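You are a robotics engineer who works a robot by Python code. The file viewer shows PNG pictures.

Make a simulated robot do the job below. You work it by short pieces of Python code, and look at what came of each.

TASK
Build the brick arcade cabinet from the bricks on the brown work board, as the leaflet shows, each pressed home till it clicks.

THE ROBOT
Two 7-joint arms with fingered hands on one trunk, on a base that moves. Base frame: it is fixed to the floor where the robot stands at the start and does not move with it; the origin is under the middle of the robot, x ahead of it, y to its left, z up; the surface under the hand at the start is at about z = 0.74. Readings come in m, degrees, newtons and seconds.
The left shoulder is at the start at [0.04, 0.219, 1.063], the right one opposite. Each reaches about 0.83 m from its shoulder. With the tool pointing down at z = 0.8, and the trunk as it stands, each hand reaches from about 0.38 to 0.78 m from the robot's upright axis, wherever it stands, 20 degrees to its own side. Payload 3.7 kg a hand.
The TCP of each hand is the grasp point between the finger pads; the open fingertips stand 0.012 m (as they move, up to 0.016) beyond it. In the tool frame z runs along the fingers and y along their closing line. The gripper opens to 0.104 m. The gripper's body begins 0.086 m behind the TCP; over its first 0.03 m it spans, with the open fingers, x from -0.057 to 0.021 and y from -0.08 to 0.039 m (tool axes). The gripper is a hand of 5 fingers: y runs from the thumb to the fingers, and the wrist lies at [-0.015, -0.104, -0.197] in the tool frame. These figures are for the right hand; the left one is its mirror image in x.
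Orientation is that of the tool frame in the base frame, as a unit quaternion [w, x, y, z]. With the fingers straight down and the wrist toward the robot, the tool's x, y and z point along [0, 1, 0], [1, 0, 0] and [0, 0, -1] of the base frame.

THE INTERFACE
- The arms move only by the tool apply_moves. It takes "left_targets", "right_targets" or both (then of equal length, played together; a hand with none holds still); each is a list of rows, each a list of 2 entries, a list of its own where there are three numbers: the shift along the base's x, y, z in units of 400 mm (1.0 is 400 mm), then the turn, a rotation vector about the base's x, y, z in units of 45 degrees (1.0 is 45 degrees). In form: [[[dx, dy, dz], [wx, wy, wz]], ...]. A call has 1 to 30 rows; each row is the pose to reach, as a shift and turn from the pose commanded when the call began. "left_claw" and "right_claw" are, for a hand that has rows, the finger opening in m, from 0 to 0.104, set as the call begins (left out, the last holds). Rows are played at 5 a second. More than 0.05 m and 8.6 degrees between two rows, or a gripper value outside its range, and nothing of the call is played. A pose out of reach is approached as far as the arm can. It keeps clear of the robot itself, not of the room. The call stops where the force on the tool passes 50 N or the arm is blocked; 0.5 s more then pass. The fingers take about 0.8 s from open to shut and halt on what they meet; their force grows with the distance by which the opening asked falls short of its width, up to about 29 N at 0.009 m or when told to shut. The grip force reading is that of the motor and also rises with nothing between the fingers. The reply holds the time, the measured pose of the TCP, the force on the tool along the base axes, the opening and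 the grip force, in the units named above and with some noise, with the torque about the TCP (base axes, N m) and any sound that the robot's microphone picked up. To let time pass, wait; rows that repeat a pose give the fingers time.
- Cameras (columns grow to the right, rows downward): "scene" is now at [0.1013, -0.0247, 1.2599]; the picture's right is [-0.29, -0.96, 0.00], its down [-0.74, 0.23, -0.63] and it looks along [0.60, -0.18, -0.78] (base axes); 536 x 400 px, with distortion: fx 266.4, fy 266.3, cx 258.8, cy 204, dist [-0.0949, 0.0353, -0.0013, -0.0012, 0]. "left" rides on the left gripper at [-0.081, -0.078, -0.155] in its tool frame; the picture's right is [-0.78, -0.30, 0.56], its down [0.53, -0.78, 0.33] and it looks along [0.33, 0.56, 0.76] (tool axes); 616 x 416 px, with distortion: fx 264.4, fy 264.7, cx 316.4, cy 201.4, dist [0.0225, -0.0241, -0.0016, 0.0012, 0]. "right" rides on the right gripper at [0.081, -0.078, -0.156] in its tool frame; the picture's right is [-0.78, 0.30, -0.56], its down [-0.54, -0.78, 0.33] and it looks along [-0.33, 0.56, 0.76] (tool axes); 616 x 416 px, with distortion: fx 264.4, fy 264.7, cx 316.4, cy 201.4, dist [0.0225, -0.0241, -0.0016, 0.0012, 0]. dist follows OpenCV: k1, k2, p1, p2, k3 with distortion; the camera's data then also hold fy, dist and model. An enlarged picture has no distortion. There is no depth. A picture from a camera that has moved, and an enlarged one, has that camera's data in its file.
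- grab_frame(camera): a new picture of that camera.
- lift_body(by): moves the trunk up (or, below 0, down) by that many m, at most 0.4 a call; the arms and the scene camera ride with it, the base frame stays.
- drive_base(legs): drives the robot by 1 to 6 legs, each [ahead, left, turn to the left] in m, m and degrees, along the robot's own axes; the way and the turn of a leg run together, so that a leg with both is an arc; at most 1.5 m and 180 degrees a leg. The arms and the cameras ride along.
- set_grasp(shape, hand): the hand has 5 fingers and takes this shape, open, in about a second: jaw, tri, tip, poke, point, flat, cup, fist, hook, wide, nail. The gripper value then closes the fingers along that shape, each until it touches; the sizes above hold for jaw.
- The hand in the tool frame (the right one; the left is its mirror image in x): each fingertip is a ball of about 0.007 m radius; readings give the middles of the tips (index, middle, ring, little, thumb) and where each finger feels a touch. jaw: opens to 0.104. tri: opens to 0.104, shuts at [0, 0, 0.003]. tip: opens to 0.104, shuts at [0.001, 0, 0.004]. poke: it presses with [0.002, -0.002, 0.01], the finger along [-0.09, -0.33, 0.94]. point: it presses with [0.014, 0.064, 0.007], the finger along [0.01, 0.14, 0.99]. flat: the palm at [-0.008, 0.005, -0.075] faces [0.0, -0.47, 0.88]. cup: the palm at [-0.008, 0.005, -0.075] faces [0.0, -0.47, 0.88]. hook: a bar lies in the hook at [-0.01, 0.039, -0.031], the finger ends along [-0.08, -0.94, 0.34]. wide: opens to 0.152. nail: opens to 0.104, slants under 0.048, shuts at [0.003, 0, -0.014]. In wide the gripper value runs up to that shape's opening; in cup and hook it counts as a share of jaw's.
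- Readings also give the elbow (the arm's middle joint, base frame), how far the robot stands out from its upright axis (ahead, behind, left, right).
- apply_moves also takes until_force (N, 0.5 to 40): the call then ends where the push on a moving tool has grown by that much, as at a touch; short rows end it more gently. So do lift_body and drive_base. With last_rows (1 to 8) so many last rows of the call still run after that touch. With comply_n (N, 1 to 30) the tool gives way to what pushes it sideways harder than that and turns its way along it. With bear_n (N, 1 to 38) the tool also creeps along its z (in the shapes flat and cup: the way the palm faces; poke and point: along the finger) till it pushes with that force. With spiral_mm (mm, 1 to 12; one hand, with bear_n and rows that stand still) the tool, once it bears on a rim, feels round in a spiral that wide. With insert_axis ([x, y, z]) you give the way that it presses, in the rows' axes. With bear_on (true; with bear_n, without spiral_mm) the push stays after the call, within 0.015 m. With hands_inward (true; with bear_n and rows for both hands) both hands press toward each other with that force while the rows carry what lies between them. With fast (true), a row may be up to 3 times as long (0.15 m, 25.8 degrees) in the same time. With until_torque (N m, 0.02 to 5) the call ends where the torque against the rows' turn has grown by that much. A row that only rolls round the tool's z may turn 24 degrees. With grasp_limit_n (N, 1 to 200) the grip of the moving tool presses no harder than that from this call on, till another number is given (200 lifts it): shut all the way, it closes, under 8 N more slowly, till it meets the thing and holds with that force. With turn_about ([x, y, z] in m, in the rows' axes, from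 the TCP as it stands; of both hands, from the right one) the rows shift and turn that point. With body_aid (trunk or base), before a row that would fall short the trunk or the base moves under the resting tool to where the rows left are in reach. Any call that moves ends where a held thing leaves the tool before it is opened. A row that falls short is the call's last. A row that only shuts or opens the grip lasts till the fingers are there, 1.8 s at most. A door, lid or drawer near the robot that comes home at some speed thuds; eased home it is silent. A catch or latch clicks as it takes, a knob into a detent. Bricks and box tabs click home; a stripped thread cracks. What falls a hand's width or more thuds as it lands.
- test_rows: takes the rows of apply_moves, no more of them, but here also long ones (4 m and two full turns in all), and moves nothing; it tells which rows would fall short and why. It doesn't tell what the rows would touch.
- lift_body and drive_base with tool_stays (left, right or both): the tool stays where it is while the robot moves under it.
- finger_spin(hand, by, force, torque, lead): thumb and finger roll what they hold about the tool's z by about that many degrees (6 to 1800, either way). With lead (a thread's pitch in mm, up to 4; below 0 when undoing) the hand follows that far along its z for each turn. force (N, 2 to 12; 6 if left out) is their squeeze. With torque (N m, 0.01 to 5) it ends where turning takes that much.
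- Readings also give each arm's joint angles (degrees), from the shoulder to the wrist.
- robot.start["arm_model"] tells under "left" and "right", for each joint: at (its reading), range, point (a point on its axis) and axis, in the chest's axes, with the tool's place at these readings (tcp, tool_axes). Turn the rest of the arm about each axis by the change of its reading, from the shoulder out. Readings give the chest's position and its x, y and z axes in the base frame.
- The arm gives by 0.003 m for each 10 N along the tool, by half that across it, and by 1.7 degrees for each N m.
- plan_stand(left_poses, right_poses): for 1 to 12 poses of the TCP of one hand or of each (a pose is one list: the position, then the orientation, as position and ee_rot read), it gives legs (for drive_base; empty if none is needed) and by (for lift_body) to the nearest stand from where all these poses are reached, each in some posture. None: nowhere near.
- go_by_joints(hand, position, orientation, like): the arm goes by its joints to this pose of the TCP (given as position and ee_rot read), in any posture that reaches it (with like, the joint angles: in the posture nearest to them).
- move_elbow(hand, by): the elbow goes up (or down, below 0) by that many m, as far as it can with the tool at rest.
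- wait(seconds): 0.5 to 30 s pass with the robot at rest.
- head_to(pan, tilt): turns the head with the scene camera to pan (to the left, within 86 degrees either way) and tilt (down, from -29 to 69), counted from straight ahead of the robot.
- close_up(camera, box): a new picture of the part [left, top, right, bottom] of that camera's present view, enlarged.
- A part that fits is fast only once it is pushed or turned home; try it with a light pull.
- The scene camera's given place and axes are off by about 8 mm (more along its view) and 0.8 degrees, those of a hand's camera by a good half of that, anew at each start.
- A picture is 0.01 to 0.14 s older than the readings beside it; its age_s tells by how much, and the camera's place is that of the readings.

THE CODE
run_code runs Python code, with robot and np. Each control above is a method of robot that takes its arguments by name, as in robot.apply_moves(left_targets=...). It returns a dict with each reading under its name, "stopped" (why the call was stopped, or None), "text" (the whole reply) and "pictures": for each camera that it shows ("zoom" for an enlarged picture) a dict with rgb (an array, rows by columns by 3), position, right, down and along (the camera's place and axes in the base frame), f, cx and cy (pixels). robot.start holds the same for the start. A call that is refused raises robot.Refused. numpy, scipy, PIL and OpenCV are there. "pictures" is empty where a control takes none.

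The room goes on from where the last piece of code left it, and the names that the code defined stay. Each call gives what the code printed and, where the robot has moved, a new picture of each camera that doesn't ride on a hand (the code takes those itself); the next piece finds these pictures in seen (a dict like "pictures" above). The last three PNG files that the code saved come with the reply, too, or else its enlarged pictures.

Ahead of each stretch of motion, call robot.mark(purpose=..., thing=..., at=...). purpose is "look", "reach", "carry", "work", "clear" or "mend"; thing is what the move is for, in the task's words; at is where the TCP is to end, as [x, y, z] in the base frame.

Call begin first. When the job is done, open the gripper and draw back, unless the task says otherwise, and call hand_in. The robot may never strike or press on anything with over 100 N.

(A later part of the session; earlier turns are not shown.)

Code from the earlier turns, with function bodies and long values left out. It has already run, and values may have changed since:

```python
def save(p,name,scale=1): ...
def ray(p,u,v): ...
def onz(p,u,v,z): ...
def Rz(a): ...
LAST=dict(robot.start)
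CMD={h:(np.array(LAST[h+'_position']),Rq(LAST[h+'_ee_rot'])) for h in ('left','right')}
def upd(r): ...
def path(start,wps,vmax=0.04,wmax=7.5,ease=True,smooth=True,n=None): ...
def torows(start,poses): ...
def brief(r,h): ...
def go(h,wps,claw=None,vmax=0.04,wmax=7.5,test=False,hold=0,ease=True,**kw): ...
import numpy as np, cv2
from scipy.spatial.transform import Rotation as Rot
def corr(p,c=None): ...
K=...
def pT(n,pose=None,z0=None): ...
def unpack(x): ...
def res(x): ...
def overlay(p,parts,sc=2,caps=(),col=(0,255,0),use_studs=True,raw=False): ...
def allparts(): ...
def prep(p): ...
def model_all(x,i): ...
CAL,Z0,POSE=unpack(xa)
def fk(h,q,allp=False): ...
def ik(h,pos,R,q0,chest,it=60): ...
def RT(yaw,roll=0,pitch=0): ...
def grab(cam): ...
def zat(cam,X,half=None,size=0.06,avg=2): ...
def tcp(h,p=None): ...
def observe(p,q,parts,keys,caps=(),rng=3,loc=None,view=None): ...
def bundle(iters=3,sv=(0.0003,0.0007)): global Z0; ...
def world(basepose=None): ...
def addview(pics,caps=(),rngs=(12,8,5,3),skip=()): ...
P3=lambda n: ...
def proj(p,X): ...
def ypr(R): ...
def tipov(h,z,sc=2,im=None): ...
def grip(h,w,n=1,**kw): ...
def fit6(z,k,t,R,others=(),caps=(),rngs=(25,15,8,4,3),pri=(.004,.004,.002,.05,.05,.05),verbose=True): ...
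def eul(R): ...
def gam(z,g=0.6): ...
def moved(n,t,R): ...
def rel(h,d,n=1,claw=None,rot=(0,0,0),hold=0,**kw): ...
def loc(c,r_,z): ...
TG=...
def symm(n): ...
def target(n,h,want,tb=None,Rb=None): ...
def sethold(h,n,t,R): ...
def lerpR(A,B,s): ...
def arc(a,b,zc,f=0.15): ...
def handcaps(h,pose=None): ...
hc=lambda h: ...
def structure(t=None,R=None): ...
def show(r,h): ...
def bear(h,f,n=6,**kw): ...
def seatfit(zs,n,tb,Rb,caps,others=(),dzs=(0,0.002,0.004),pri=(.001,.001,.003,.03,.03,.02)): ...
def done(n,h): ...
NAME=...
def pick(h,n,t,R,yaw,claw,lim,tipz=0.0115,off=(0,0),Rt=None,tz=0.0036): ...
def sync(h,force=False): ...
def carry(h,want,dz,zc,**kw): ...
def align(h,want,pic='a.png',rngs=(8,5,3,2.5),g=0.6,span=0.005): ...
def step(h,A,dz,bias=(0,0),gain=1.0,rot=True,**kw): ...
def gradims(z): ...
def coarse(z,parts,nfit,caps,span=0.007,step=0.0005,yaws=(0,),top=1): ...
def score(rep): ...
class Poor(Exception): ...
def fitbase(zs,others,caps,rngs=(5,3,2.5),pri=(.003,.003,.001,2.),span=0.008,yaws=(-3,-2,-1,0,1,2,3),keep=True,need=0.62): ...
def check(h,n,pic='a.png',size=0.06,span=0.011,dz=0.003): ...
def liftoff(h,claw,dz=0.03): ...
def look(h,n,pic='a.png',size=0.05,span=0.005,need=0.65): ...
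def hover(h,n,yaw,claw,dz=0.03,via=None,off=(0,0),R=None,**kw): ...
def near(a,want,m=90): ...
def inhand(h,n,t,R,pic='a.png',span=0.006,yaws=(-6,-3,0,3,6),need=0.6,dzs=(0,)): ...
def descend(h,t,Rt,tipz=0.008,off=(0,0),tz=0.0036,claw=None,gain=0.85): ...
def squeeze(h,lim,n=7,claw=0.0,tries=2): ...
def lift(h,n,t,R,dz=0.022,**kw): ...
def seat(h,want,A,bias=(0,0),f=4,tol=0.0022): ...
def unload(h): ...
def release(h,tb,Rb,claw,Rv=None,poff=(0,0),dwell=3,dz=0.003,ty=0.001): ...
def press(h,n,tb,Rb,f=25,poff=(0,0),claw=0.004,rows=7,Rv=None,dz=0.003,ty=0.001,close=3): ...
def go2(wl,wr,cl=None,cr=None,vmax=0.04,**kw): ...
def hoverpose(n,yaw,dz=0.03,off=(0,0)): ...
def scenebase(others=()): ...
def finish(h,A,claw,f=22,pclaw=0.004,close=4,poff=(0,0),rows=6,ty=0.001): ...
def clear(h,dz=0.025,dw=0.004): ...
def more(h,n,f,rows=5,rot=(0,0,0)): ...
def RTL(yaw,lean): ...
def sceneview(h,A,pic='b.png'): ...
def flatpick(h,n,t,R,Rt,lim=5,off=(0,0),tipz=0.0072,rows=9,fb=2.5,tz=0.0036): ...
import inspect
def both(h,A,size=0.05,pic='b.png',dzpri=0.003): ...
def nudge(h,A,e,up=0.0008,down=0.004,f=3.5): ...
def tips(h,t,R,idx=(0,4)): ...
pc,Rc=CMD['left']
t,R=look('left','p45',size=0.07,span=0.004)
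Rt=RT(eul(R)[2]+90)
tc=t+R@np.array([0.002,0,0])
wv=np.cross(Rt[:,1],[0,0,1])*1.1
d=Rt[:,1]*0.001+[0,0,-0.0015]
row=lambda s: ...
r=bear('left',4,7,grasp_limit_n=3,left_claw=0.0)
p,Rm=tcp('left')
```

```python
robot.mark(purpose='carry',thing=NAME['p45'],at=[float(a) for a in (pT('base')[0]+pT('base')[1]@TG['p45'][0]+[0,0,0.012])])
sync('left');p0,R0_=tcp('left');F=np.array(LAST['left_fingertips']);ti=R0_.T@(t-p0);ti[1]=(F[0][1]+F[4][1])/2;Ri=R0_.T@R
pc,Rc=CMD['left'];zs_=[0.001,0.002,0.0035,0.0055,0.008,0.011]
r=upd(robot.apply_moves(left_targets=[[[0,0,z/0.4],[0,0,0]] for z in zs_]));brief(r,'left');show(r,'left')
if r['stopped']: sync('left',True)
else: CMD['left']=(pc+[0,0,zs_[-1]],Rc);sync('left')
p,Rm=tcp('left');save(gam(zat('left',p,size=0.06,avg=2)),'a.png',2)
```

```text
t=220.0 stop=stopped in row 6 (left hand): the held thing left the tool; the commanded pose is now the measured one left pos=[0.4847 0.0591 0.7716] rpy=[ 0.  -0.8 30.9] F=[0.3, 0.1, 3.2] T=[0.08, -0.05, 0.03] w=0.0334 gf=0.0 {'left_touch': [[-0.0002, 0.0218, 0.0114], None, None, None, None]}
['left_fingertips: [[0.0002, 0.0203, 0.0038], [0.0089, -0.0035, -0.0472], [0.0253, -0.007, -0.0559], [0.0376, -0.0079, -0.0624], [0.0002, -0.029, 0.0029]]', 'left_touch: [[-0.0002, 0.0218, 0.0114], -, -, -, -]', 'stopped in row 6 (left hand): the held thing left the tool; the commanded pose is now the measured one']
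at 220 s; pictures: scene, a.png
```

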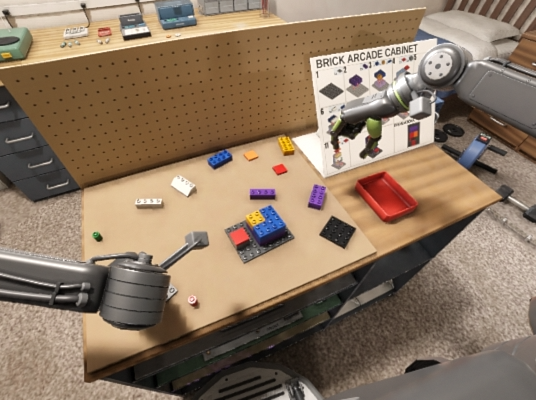

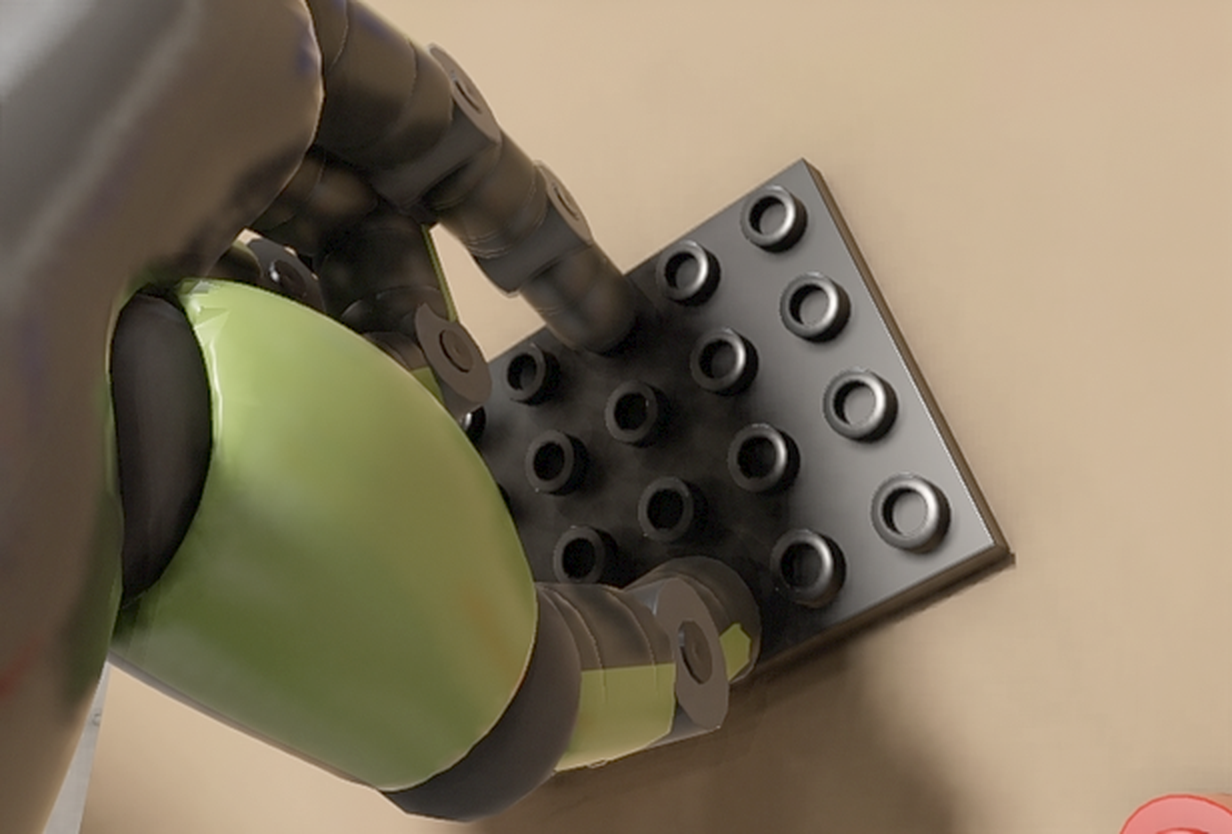

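```python
sync('left',True)
r=robot.grab_frame(camera='left');print(r.keys());print(r.get('text'))
p,Rm=tcp('left');save(gam(zat('left',p,size=0.06,avg=2)),'a.png',2)
save(grab('scene'),'b.png',2)
```

```text
dict_keys(['stopped', 'text', 'taken', 'pictures'])
taken
at 221 s; pictures: a.png, b.png
```

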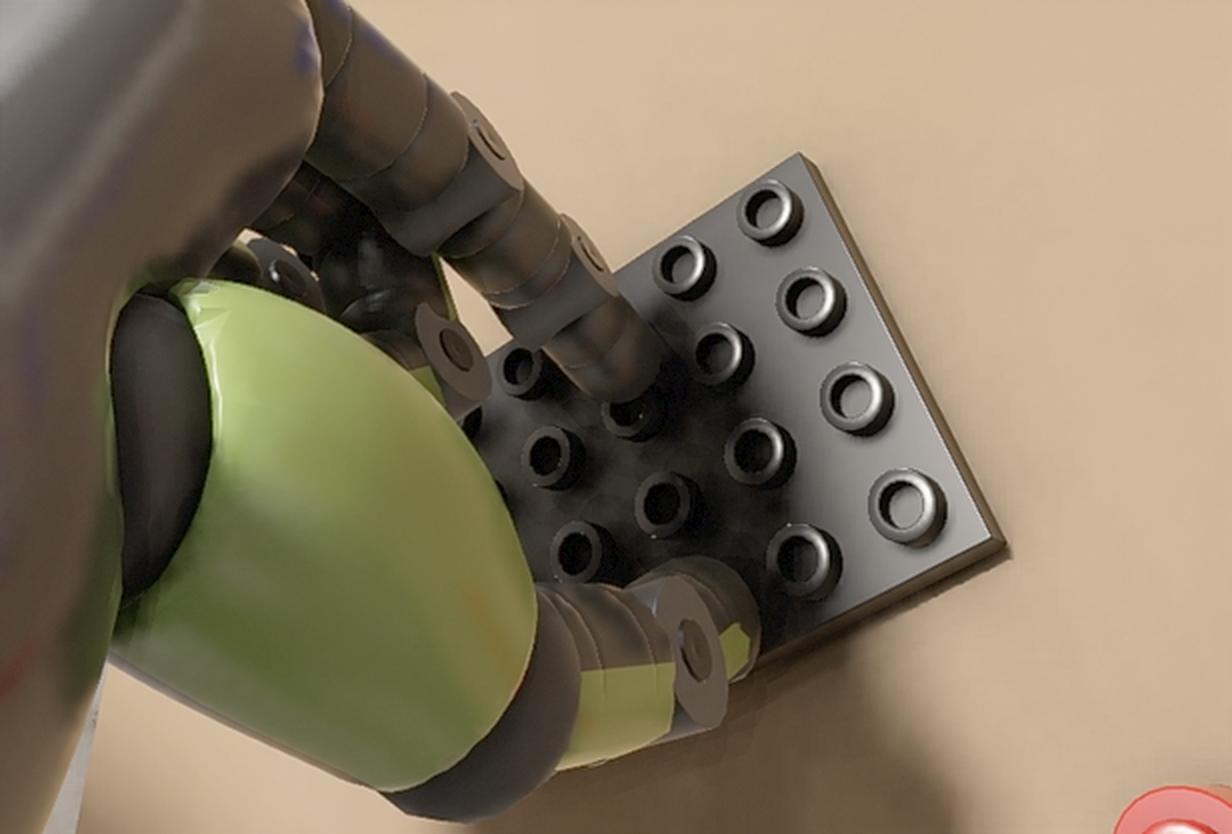

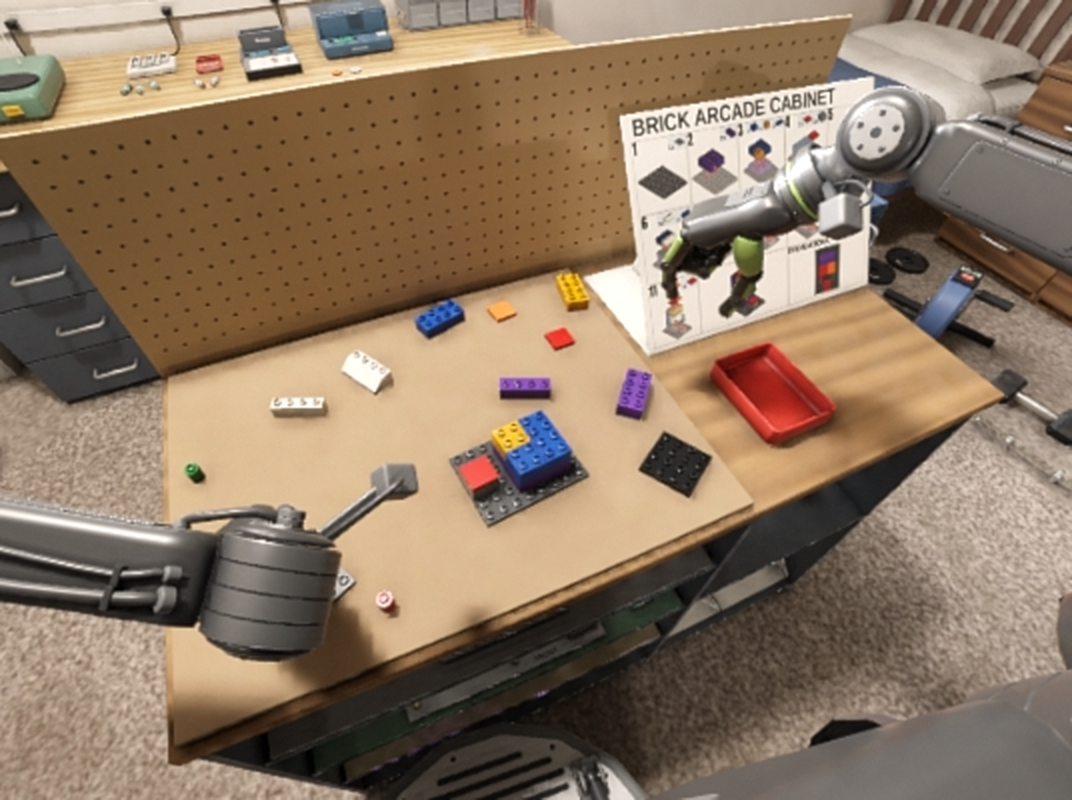

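```python
r=upd(robot.wait(seconds=0.5));brief(r,'left');show(r,'left');sync('left',True)
t,R=look('left','p45',size=0.07,span=0.005);tips('left',t,R)
```

```text
t=221.2 stop=None left pos=[0.4846 0.0584 0.7705] rpy=[ 0.1 -0.7 30.9] F=[0.1, 0.0, 0.4] T=[0.02, 0.03, -0.03] w=0.014 gf=2.6 {'left_touch': [None, None, None, None, [0.0025, -0.0242, 0.011]]}
['left_mean force: [0.04, 0.19, 1.14]', 'left_fingertips: [[-0.0018, 0.0013, 0.0035], [0.0089, -0.0037, -0.0498], [0.0253, -0.0064, -0.0581], [0.036, -0.0072, -0.0636], [0.0002, -0.0218, 0.0014]]', 'left_touch: [-, -, -, -, [0.0025, -0.0242, 0.011]]']
p45 seen off [ 4.96  3.73 -0.8   0.67] score 0.79
tips in part frame [[4.3, -3.5, 15.8], [2.0, -26.6, 17.6]]
at 223 s; pictures: scene, a.png
```

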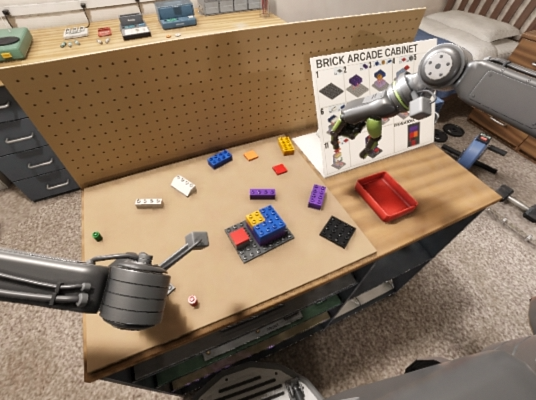

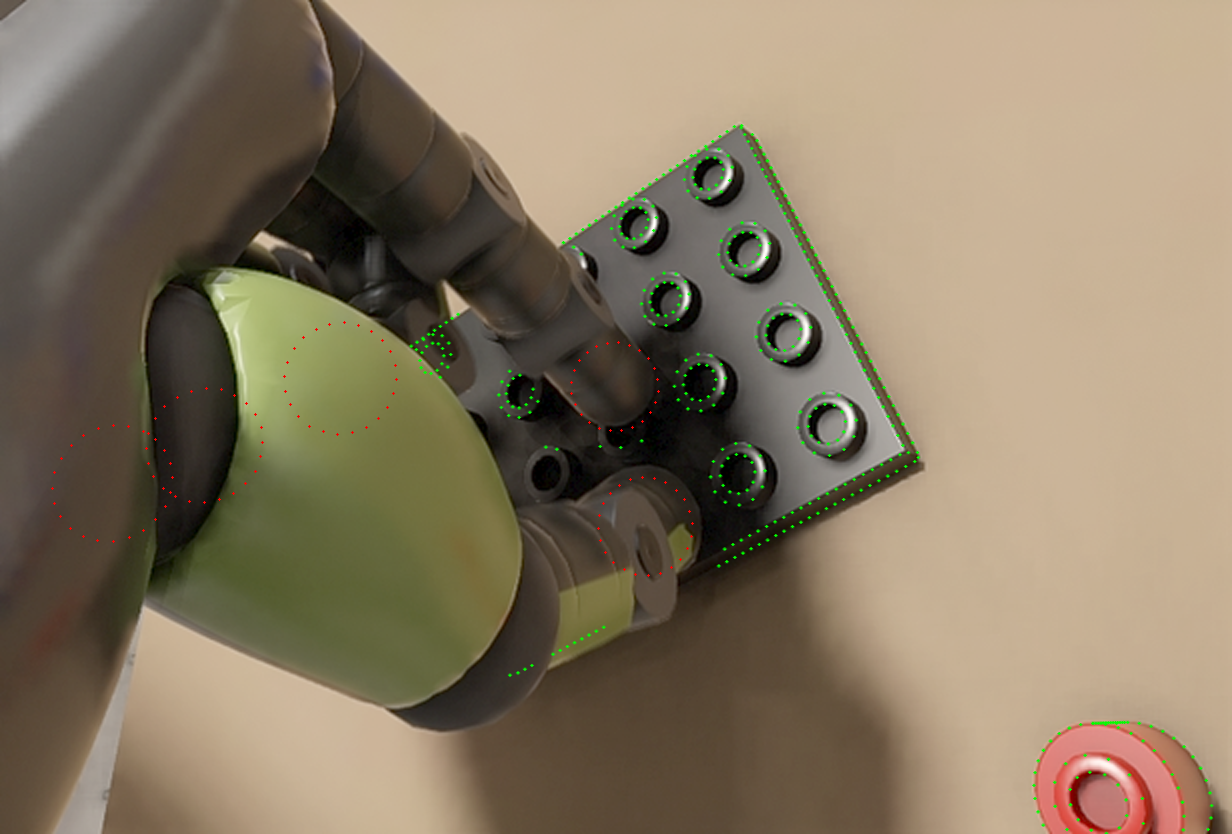

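```python
moved('p45',t,R);print(POSE['p45'])
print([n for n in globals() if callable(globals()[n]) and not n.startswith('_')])
z1=gam(zat('scene',np.array([0.62,0.2,Z0]),size=0.12,avg=2));save(z1,'a.png',2)
z2=gam(zat('scene',np.array([0.41,0.17,Z0]),size=0.09,avg=2));save(z2,'b.png',2)
z3=gam(zat('scene',np.array([0.48,-0.42,Z0]),size=0.11,avg=2));save(z3,'c.png',2)
```

```text
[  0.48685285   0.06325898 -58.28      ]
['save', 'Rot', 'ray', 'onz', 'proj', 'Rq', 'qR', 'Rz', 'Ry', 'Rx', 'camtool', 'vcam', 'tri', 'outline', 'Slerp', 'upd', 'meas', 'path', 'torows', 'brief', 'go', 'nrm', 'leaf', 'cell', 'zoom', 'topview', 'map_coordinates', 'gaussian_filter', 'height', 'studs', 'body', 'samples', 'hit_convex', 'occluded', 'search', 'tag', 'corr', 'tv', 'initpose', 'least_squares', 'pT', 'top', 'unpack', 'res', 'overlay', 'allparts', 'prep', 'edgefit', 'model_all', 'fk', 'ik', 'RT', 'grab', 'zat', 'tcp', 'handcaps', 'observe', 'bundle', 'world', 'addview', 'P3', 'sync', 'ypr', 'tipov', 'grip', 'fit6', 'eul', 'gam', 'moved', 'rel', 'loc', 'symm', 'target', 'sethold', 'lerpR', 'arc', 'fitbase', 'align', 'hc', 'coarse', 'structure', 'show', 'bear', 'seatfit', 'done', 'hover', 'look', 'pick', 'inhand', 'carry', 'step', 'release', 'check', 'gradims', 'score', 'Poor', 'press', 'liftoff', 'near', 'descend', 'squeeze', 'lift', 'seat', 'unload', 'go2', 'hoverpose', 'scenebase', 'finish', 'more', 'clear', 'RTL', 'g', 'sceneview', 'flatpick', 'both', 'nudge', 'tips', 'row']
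at 227 s; pictures: a.png, b.png, c.png
```

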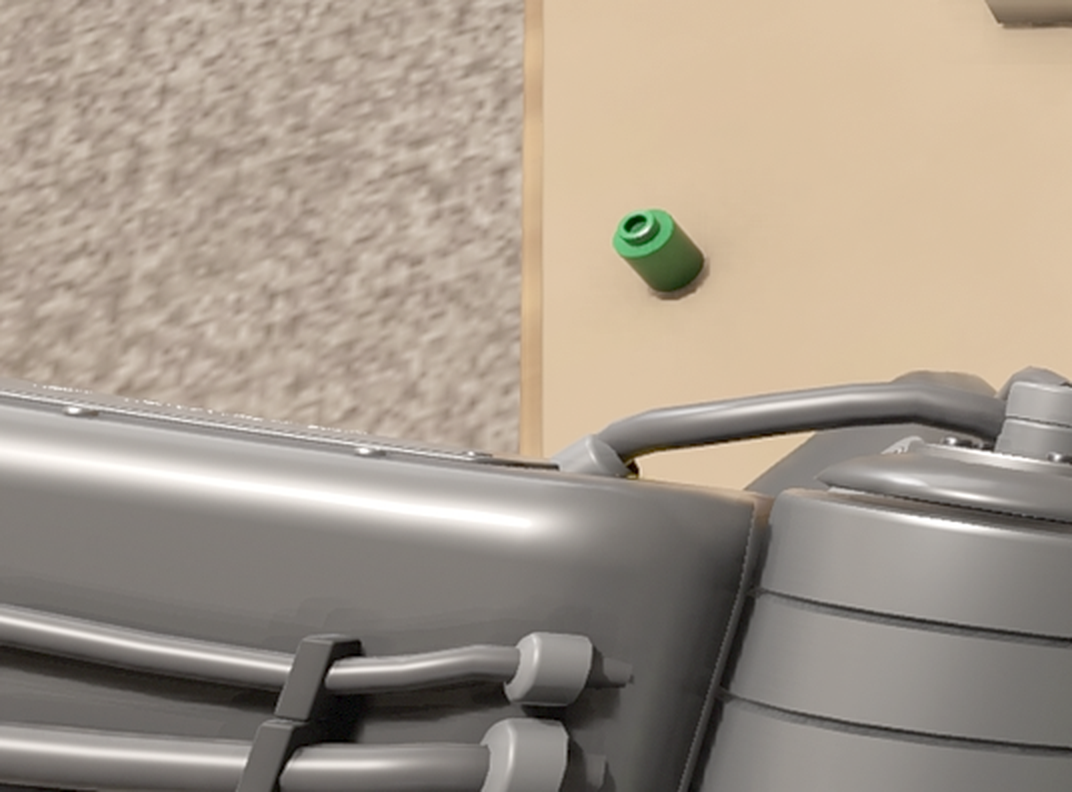

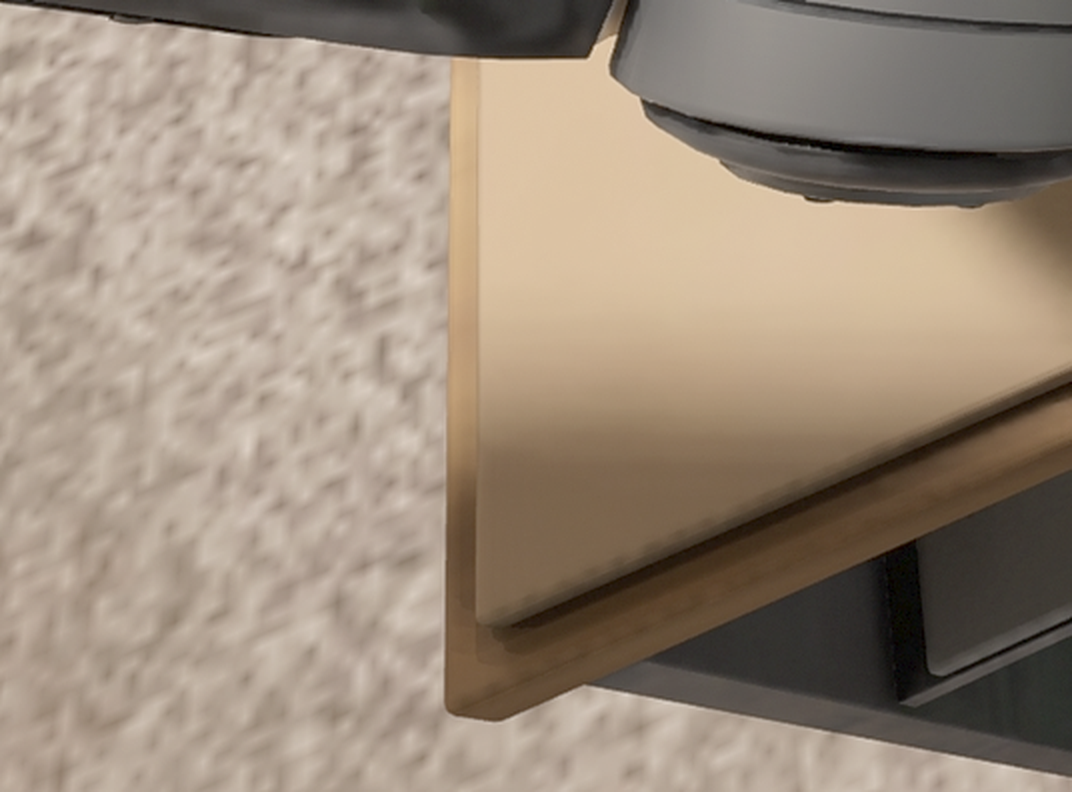

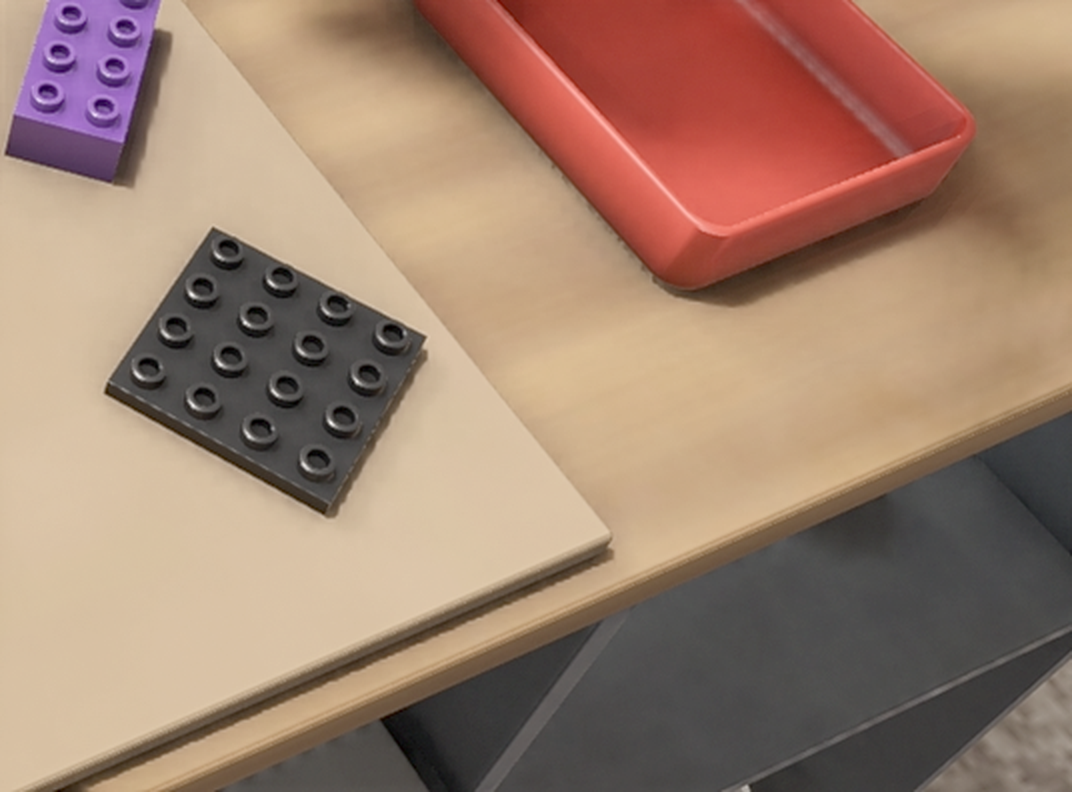

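```python
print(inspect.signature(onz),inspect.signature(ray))
def P_(z,u,v,zz=Z0,sc=2):
    q=corr(z);d=q['along']+q['right']*((u+0.5)/sc-0.5-q['cx'])/q['f']+q['down']*((v+0.5)/sc-0.5-q['cy'])/q['f'];d=np.array(d)
    return q['position']+d*(zz-q['position'][2])/d[2]
EL=np.array([P_(z1,543,20),P_(z1,542,440),P_(z2,479,70),P_(z2,477,600)]);print(EL.round(4))
print('table edge',P_(z1,525,20,0.74).round(4),P_(z2,447,600,0.74).round(4))
print('near',P_(z2,500,622).round(4),P_(z2,1060,368).round(4),P_(z3,40,782).round(4),P_(z3,608,533).round(4))
ER=np.array([P_(z3,188,4),P_(z3,420,295),P_(z3,608,530)]);print(ER.round(4))
cL=np.polyfit(EL[:,0],EL[:,1],1);print(cL,np.degrees(np.arctan(cL[0])),EL[:,1]-np.polyval(cL,EL[:,0]))
cR=np.polyfit(ER[:,0],ER[:,1],1);print(cR,np.degrees(np.arctan(cR[0])))
sync('left',True);t,R=look('left','p45',size=0.07,span=0.008);moved('p45',t,R);print(POSE['p45'])
```

```text
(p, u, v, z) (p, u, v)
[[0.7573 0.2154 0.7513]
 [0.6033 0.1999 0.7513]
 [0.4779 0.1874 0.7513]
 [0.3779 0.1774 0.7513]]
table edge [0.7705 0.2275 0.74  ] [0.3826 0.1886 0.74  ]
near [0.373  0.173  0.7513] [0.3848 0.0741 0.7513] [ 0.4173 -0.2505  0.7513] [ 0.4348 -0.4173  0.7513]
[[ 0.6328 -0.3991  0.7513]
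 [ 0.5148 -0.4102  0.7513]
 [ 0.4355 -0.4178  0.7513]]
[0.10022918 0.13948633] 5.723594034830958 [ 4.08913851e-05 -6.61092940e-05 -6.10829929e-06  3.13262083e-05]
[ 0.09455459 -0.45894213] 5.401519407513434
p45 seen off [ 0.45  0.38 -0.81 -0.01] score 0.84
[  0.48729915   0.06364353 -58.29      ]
at 229 s; pictures: a.png
```

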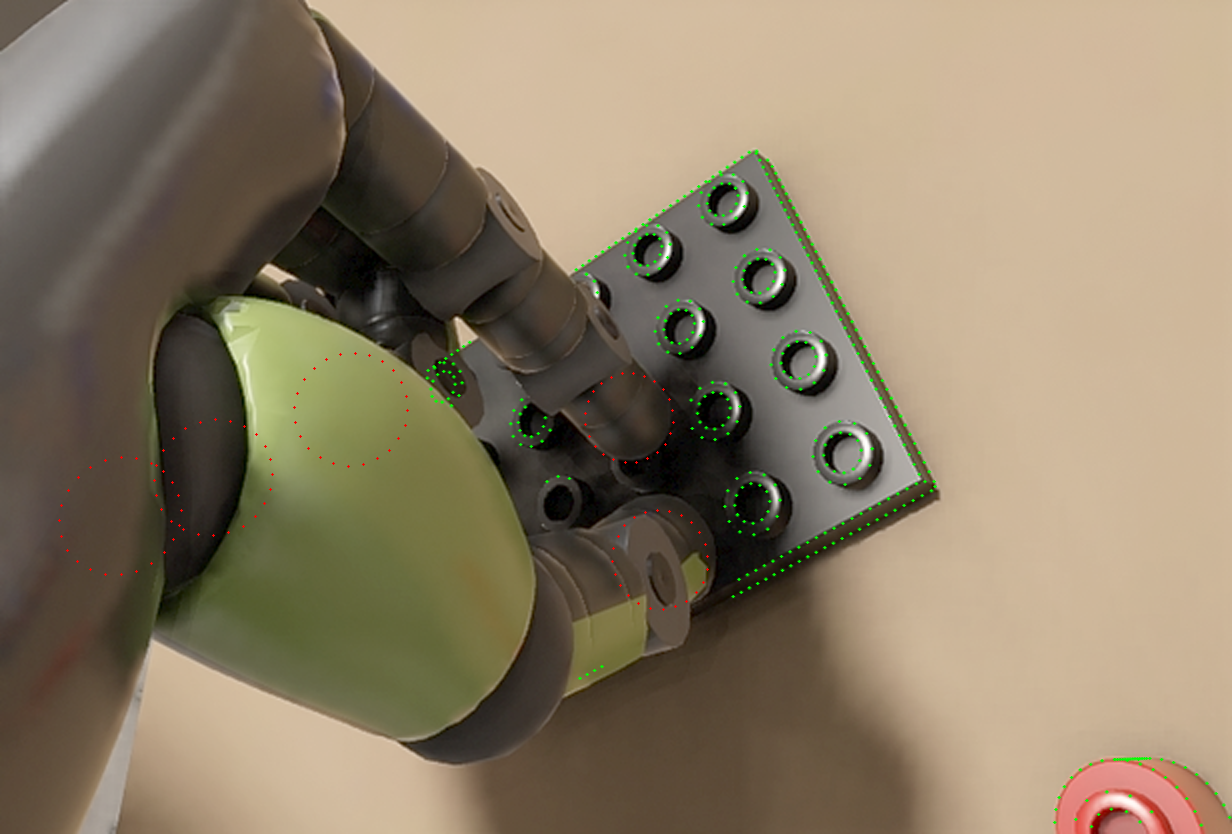

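```python
Rt=RT(eul(R)[2]+90);cc=t+R@np.array([0.008,0,0]);cc[2]=0.7495+0.0062
tg=cc+Rt[:,1]*0.001+Rt[:,0]*0.0003+[0,0,0.0125]
robot.mark(purpose='mend',thing=NAME['p45'],at=[float(a) for a in tg])
pc,Rc=CMD['left']
r=go('left',[(pc+[0,0,0.006],Rc),(np.r_[tg[:2],pc[2]+0.006],Rt)],claw=0.0165,vmax=0.006,hold=1,grasp_limit_n=200);show(r,'left')
sync('left',r['stopped'] is not None);t,R=look('left','p45',size=0.07,span=0.005);tips('left',t,R)
```

```text
t=230.7 stop=None left pos=[0.4936 0.057  0.7773] rpy=[-0.1 -0.5 31.4] F=[0.0, 0.2, -0.1] T=[-0.02, 0.0, 0.01] w=0.0168 gf=0.1 {}
['left_fingertips: [[-0.0006, 0.0138, 0.0041], [0.0091, -0.0041, -0.0468], [0.0249, -0.0073, -0.0551], [0.0367, -0.0088, -0.0616], [0.0001, -0.0173, 0.0026]]']
p45 seen off [ 0.87  1.47 -0.04  0.08] score 0.87
tips in part frame [[9.5, 14.6, 22.9], [8.6, -16.5, 24.2]]
at 231 s; pictures: scene, a.png
```

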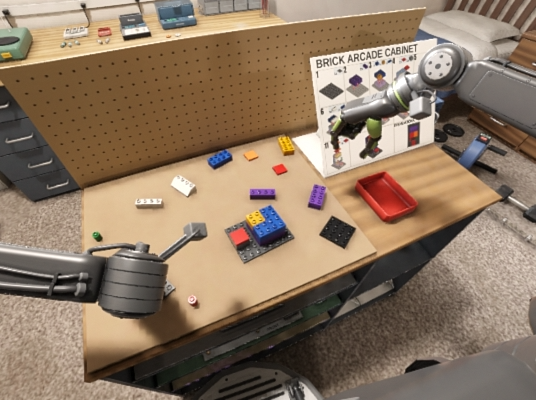

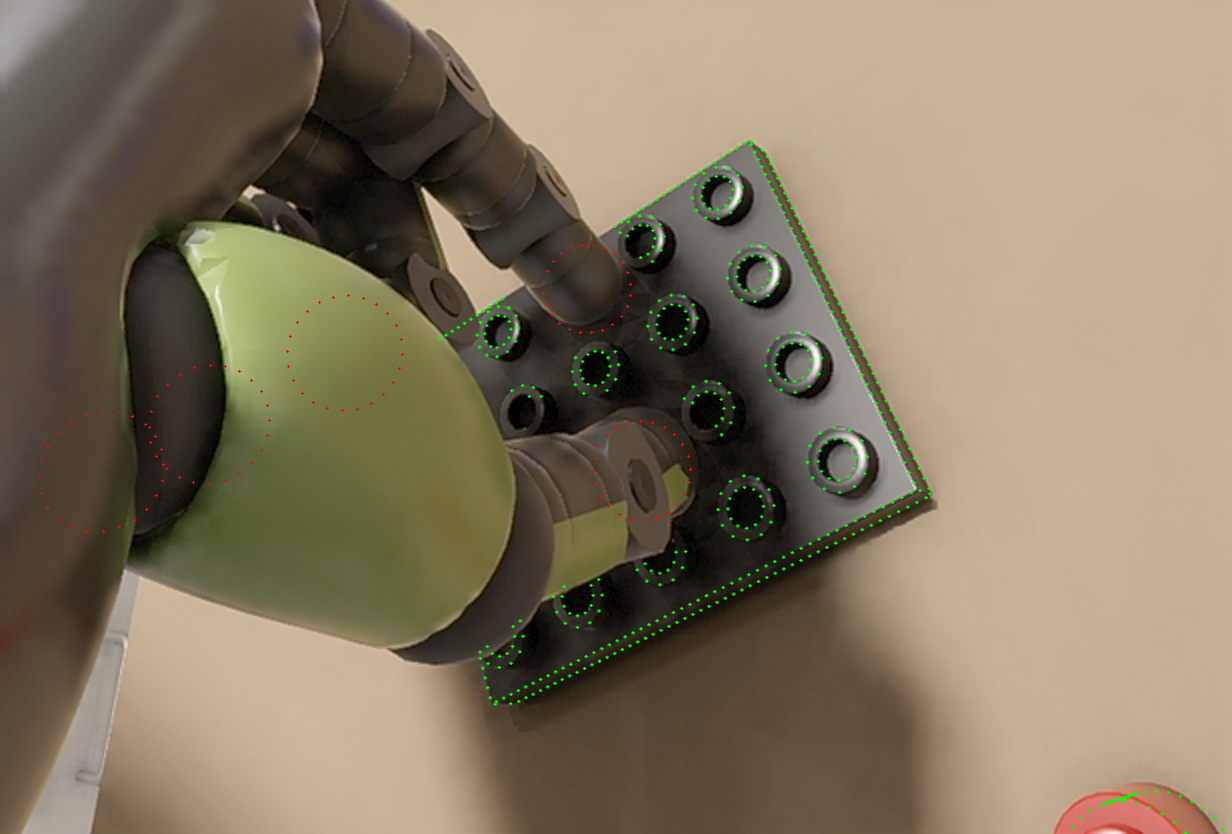

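```python
pc,Rc=CMD['left'];d=R@np.array([-0.001,0.0009,0])+[0,0,-0.0085]
r=go('left',[(pc+d*[1,1,0.4],Rc),(pc+d,Rc)],vmax=0.005,ease=False)
r=bear('left',2.5,2);tips('left',t,R)
p,Rm=tcp('left');CMD['left']=(np.r_[CMD['left'][0][:2],p[2]],CMD['left'][1])
ed=np.array([1,cL[0],0]);ed/=np.linalg.norm(ed);en=np.array([-ed[1],ed[0],0]);E0=np.array([0.53,np.polyval(cL,0.53),Z0])
tn=E0-en*0.0085;Rn=Rz(5.7-90);dR=Rn@R.T
pe=tn+dR@(p-t);pe[2]=p[2];Re=dR@Rm;print(pe,ypr(Re))
go('left',[(pe,RT(ypr(Re)[2]))],test=True)
```

```text
t=231.3 stop=None left pos=[0.4934 0.059  0.7685] rpy=[-0.  -0.4 31.4] F=[0.3, -0.3, 0.5] T=[-0.01, 0.02, 0.02] w=0.0169 gf=0.0 {'left_touch': [None, None, None, None, [0.0002, -0.0158, 0.0098]]}
t=232.0 stop=None left pos=[0.4934 0.0587 0.7683] rpy=[-0.1 -0.5 31.4] F=[-0.4, 0.1, 5.6] T=[-0.05, 0.08, 0.01] w=0.0166 gf=0.2 {'left_touch': [None, None, None, None, [-0.0026, -0.0194, 0.0126]]}
['left_mean force: [-0.29, -0.31, 2.64]', 'left_fingertips: [[-0.0006, 0.0138, 0.0041], [0.0091, -0.0041, -0.0468], [0.0249, -0.0073, -0.0551], [0.0367, -0.0088, -0.0616], [-0.0001, -0.0163, 0.0033]]', 'left_touch: [-, -, -, -, [-0.0026, -0.0194, 0.0126]]']
tips in part frame [[9.1, 15.5, 13.6], [8.4, -14.6, 14.2]]
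[0.53338186 0.17599075 0.76891317] [-0.16 -0.4   5.35]
every row is in reach
left fingertips at the last pose, as now bent (base frame): [[0.548, 0.177, 0.762], [0.529, 0.184, 0.813], [0.525, 0.2, 0.821], [0.521, 0.212, 0.828], [0.518, 0.174, 0.763]]
at 232 s; pictures: scene
```

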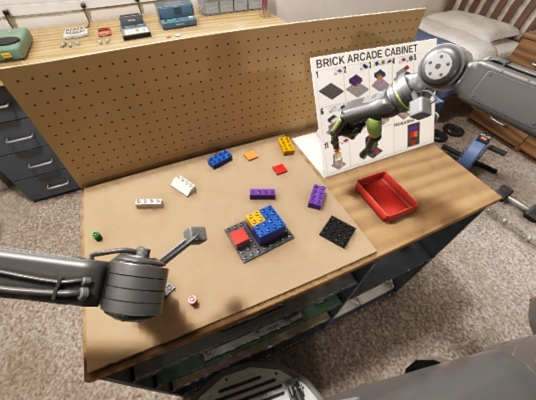

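```python
robot.mark(purpose='mend',thing=NAME['p45'],at=[float(a) for a in pe])
pc,Rc=CMD['left'];pe2=pe.copy();pe2[2]=pc[2];pe2-=en*0.001
poses=path((pc,Rc),[(pe2,Rz(ypr(Re)[2]-ypr(Rc)[2])@Rc)],vmax=0.014)
r=upd(robot.apply_moves(left_targets=torows((pc,Rc),poses),bear_n=2.5));brief(r,'left');show(r,'left');sync('left',True)
p2,Rm2=tcp('left');te=p2+Rm2@Rm.T@(t-p);moved('p45',te,Rm2@Rm.T@R)
t,R=look('left','p45',size=0.08,span=0.005);moved('p45',t,R);tips('left',t,R);print(POSE['p45'],'inside',(E0-t)@en)
```

```text
t=234.7 stop=None left pos=[0.5342 0.1755 0.7672] rpy=[ 0.1 -0.1  5.4] F=[-0.9, 0.1, 2.3] T=[-0.01, 0.01, 0.0] w=0.0188 gf=3.0 {'left_touch': [[-0.0036, 0.0138, 0.0108], None, None, None, [-0.0006, -0.0121, 0.0074]]}
['left_fingertips: [[-0.0005, 0.0129, 0.0037], [0.0077, -0.004, -0.0527], [0.0251, -0.0067, -0.0603], [0.0361, -0.0079, -0.0665], [-0.0006, -0.0141, 0.0018]]', 'left_touch: [[-0.0036, 0.0138, 0.0108], -, -, -, [-0.0006, -0.0121, 0.0074]]']
p45 seen off [ 0.57 -1.56 -0.39 -2.08] score 0.88
tips in part frame [[6.9, 14.6, 12.0], [7.8, -12.4, 13.8]]
[  0.53287138   0.18146921 -86.12      ] inside 0.011369414756526343
at 235 s; pictures: scene, a.png
```

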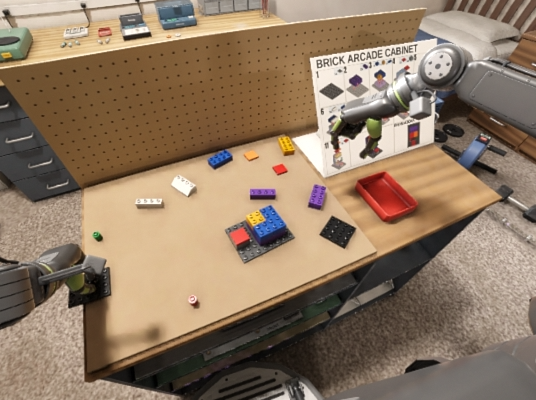

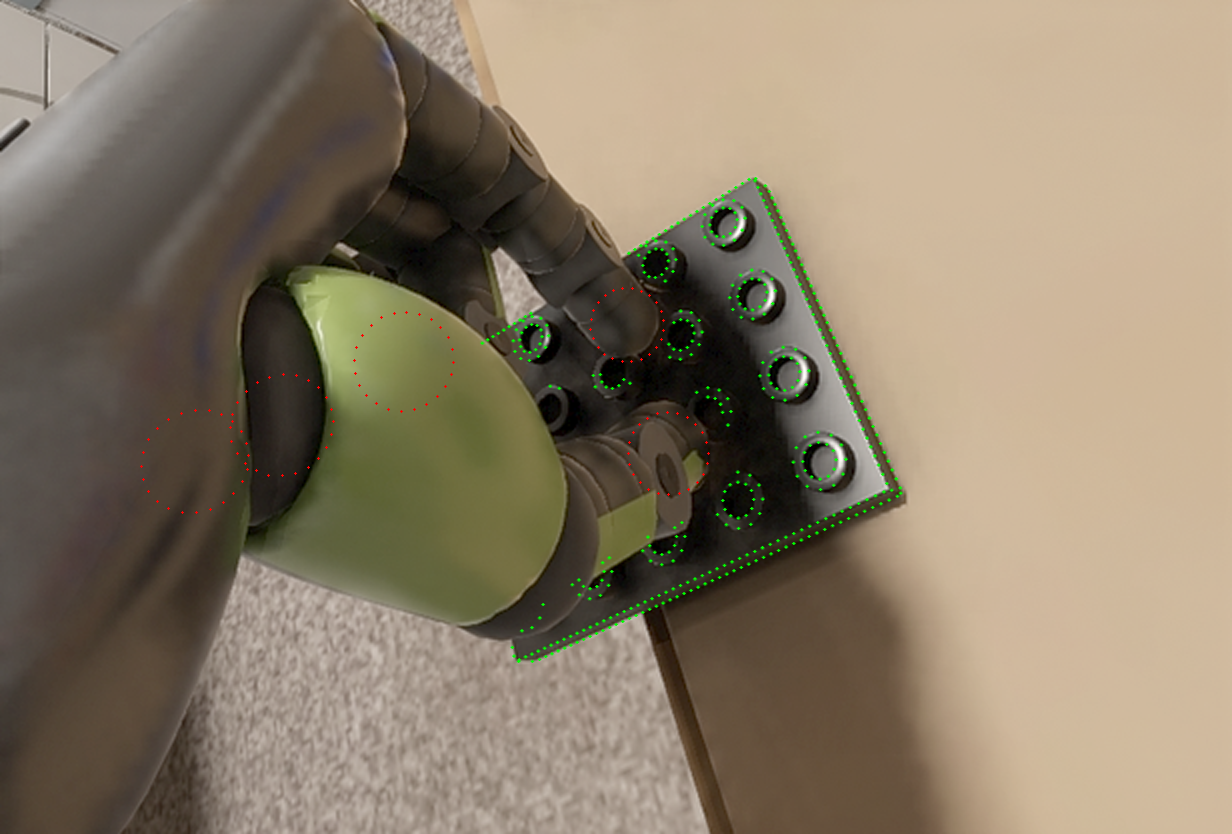

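```python
z=gam(zat('left',P3('p45'),size=0.08,avg=2))
im=overlay(z,[(K['p45'],t,R)],2,handcaps('left'));q=corr(z)
for s in np.linspace(-0.12,0.2,80):
    X=E0+ed*s;X[2]=t[2];u=proj(q,X[None])[0];cv2.circle(im,tuple(((u+0.5)*2).astype(int)),2,(255,0,0),-1)
save(im,'a.png')
for u,v in ((667,614),(733,830),(469,3),(498,100)): print(np.round(R.T@(P_(z,u,v,t[2])-t)*1000,1))
zs=gam(zat('scene',t,size=0.07,avg=2));save(zs,'b.png',2)
```

```text
[ -7.6 -33.5   0. ]
[ -7.2 -67.9   0. ]
[-12.8 129.8   0. ]
[-12.3  94.5   0. ]
at 235 s; pictures: a.png, b.png
```

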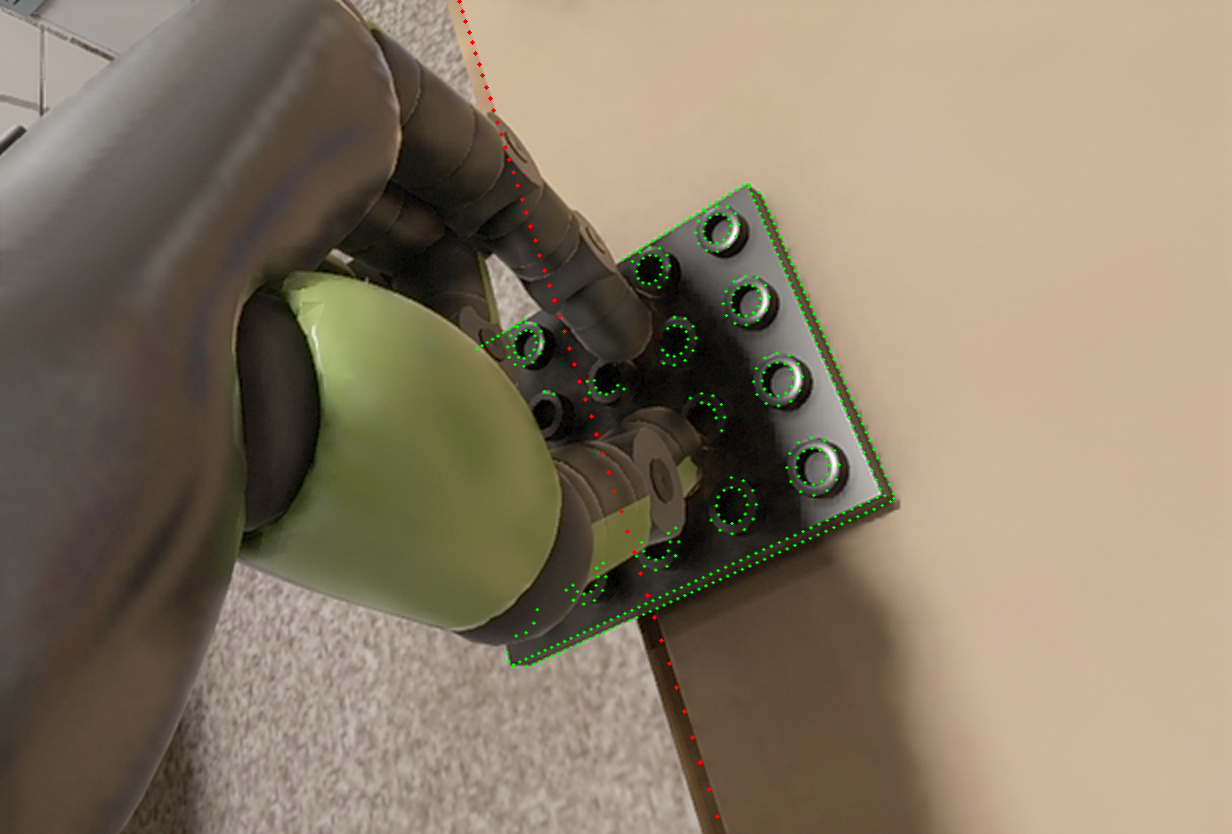

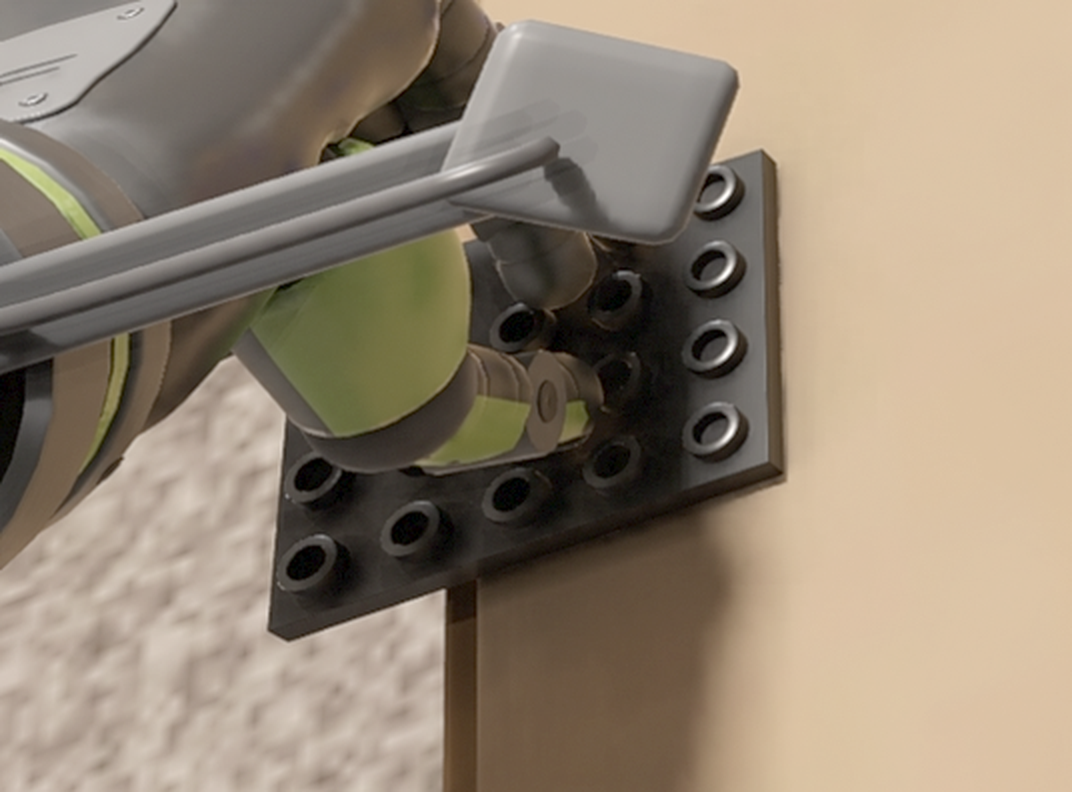

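```python
d=en*0.0028
r=upd(robot.apply_moves(left_targets=[[list(map(float,d*s/0.4)),[0,0,0]] for s in (0.6,1,1)],bear_n=2));brief(r,'left');sync('left',True)
pc,Rc=CMD['left'];t2=t+d
Rt=RT(eul(R)[2]+90);hv=t2+R@np.array([-0.0245,0,0])+[0,0,0.034]
robot.mark(purpose='reach',thing=NAME['p45'],at=[float(hv[0]),float(hv[1]),float(Z0+0.005)])
r=go('left',[(pc+[0,0,0.004],Rc),(pc+[0,0,0.014],Rc),(hv,Rt)],claw=0.022,vmax=0.008);
sync('left',r['stopped'] is not None)
moved('p45',t2,R);t,R=look('left','p45',size=0.08,span=0.005);moved('p45',t,R);print(POSE['p45'],'inside',(E0-t)@en)
```

```text
t=235.8 stop=None left pos=[0.5333 0.1775 0.7676] rpy=[-0.  -0.2  5.6] F=[0.0, -1.0, 3.7] T=[0.03, 0.04, 0.0] w=0.0133 gf=1.2 {'left_touch': [[-0.003, 0.0124, 0.0108], None, None, None, [-0.0002, -0.012, 0.0086]]}
t=237.9 stop=None left pos=[0.5312 0.2085 0.7833] rpy=[-0.3 -0.2  3.8] F=[0.4, -0.4, -0.3] T=[-0.02, -0.01, -0.01] w=0.0245 gf=0.0 {}
p45 seen off [-0.74  1.39 -0.47  0.01] score 0.92
[  0.531849     0.18564235 -86.11      ] inside 0.007115119846612353
at 238 s; pictures: scene, a.png
```

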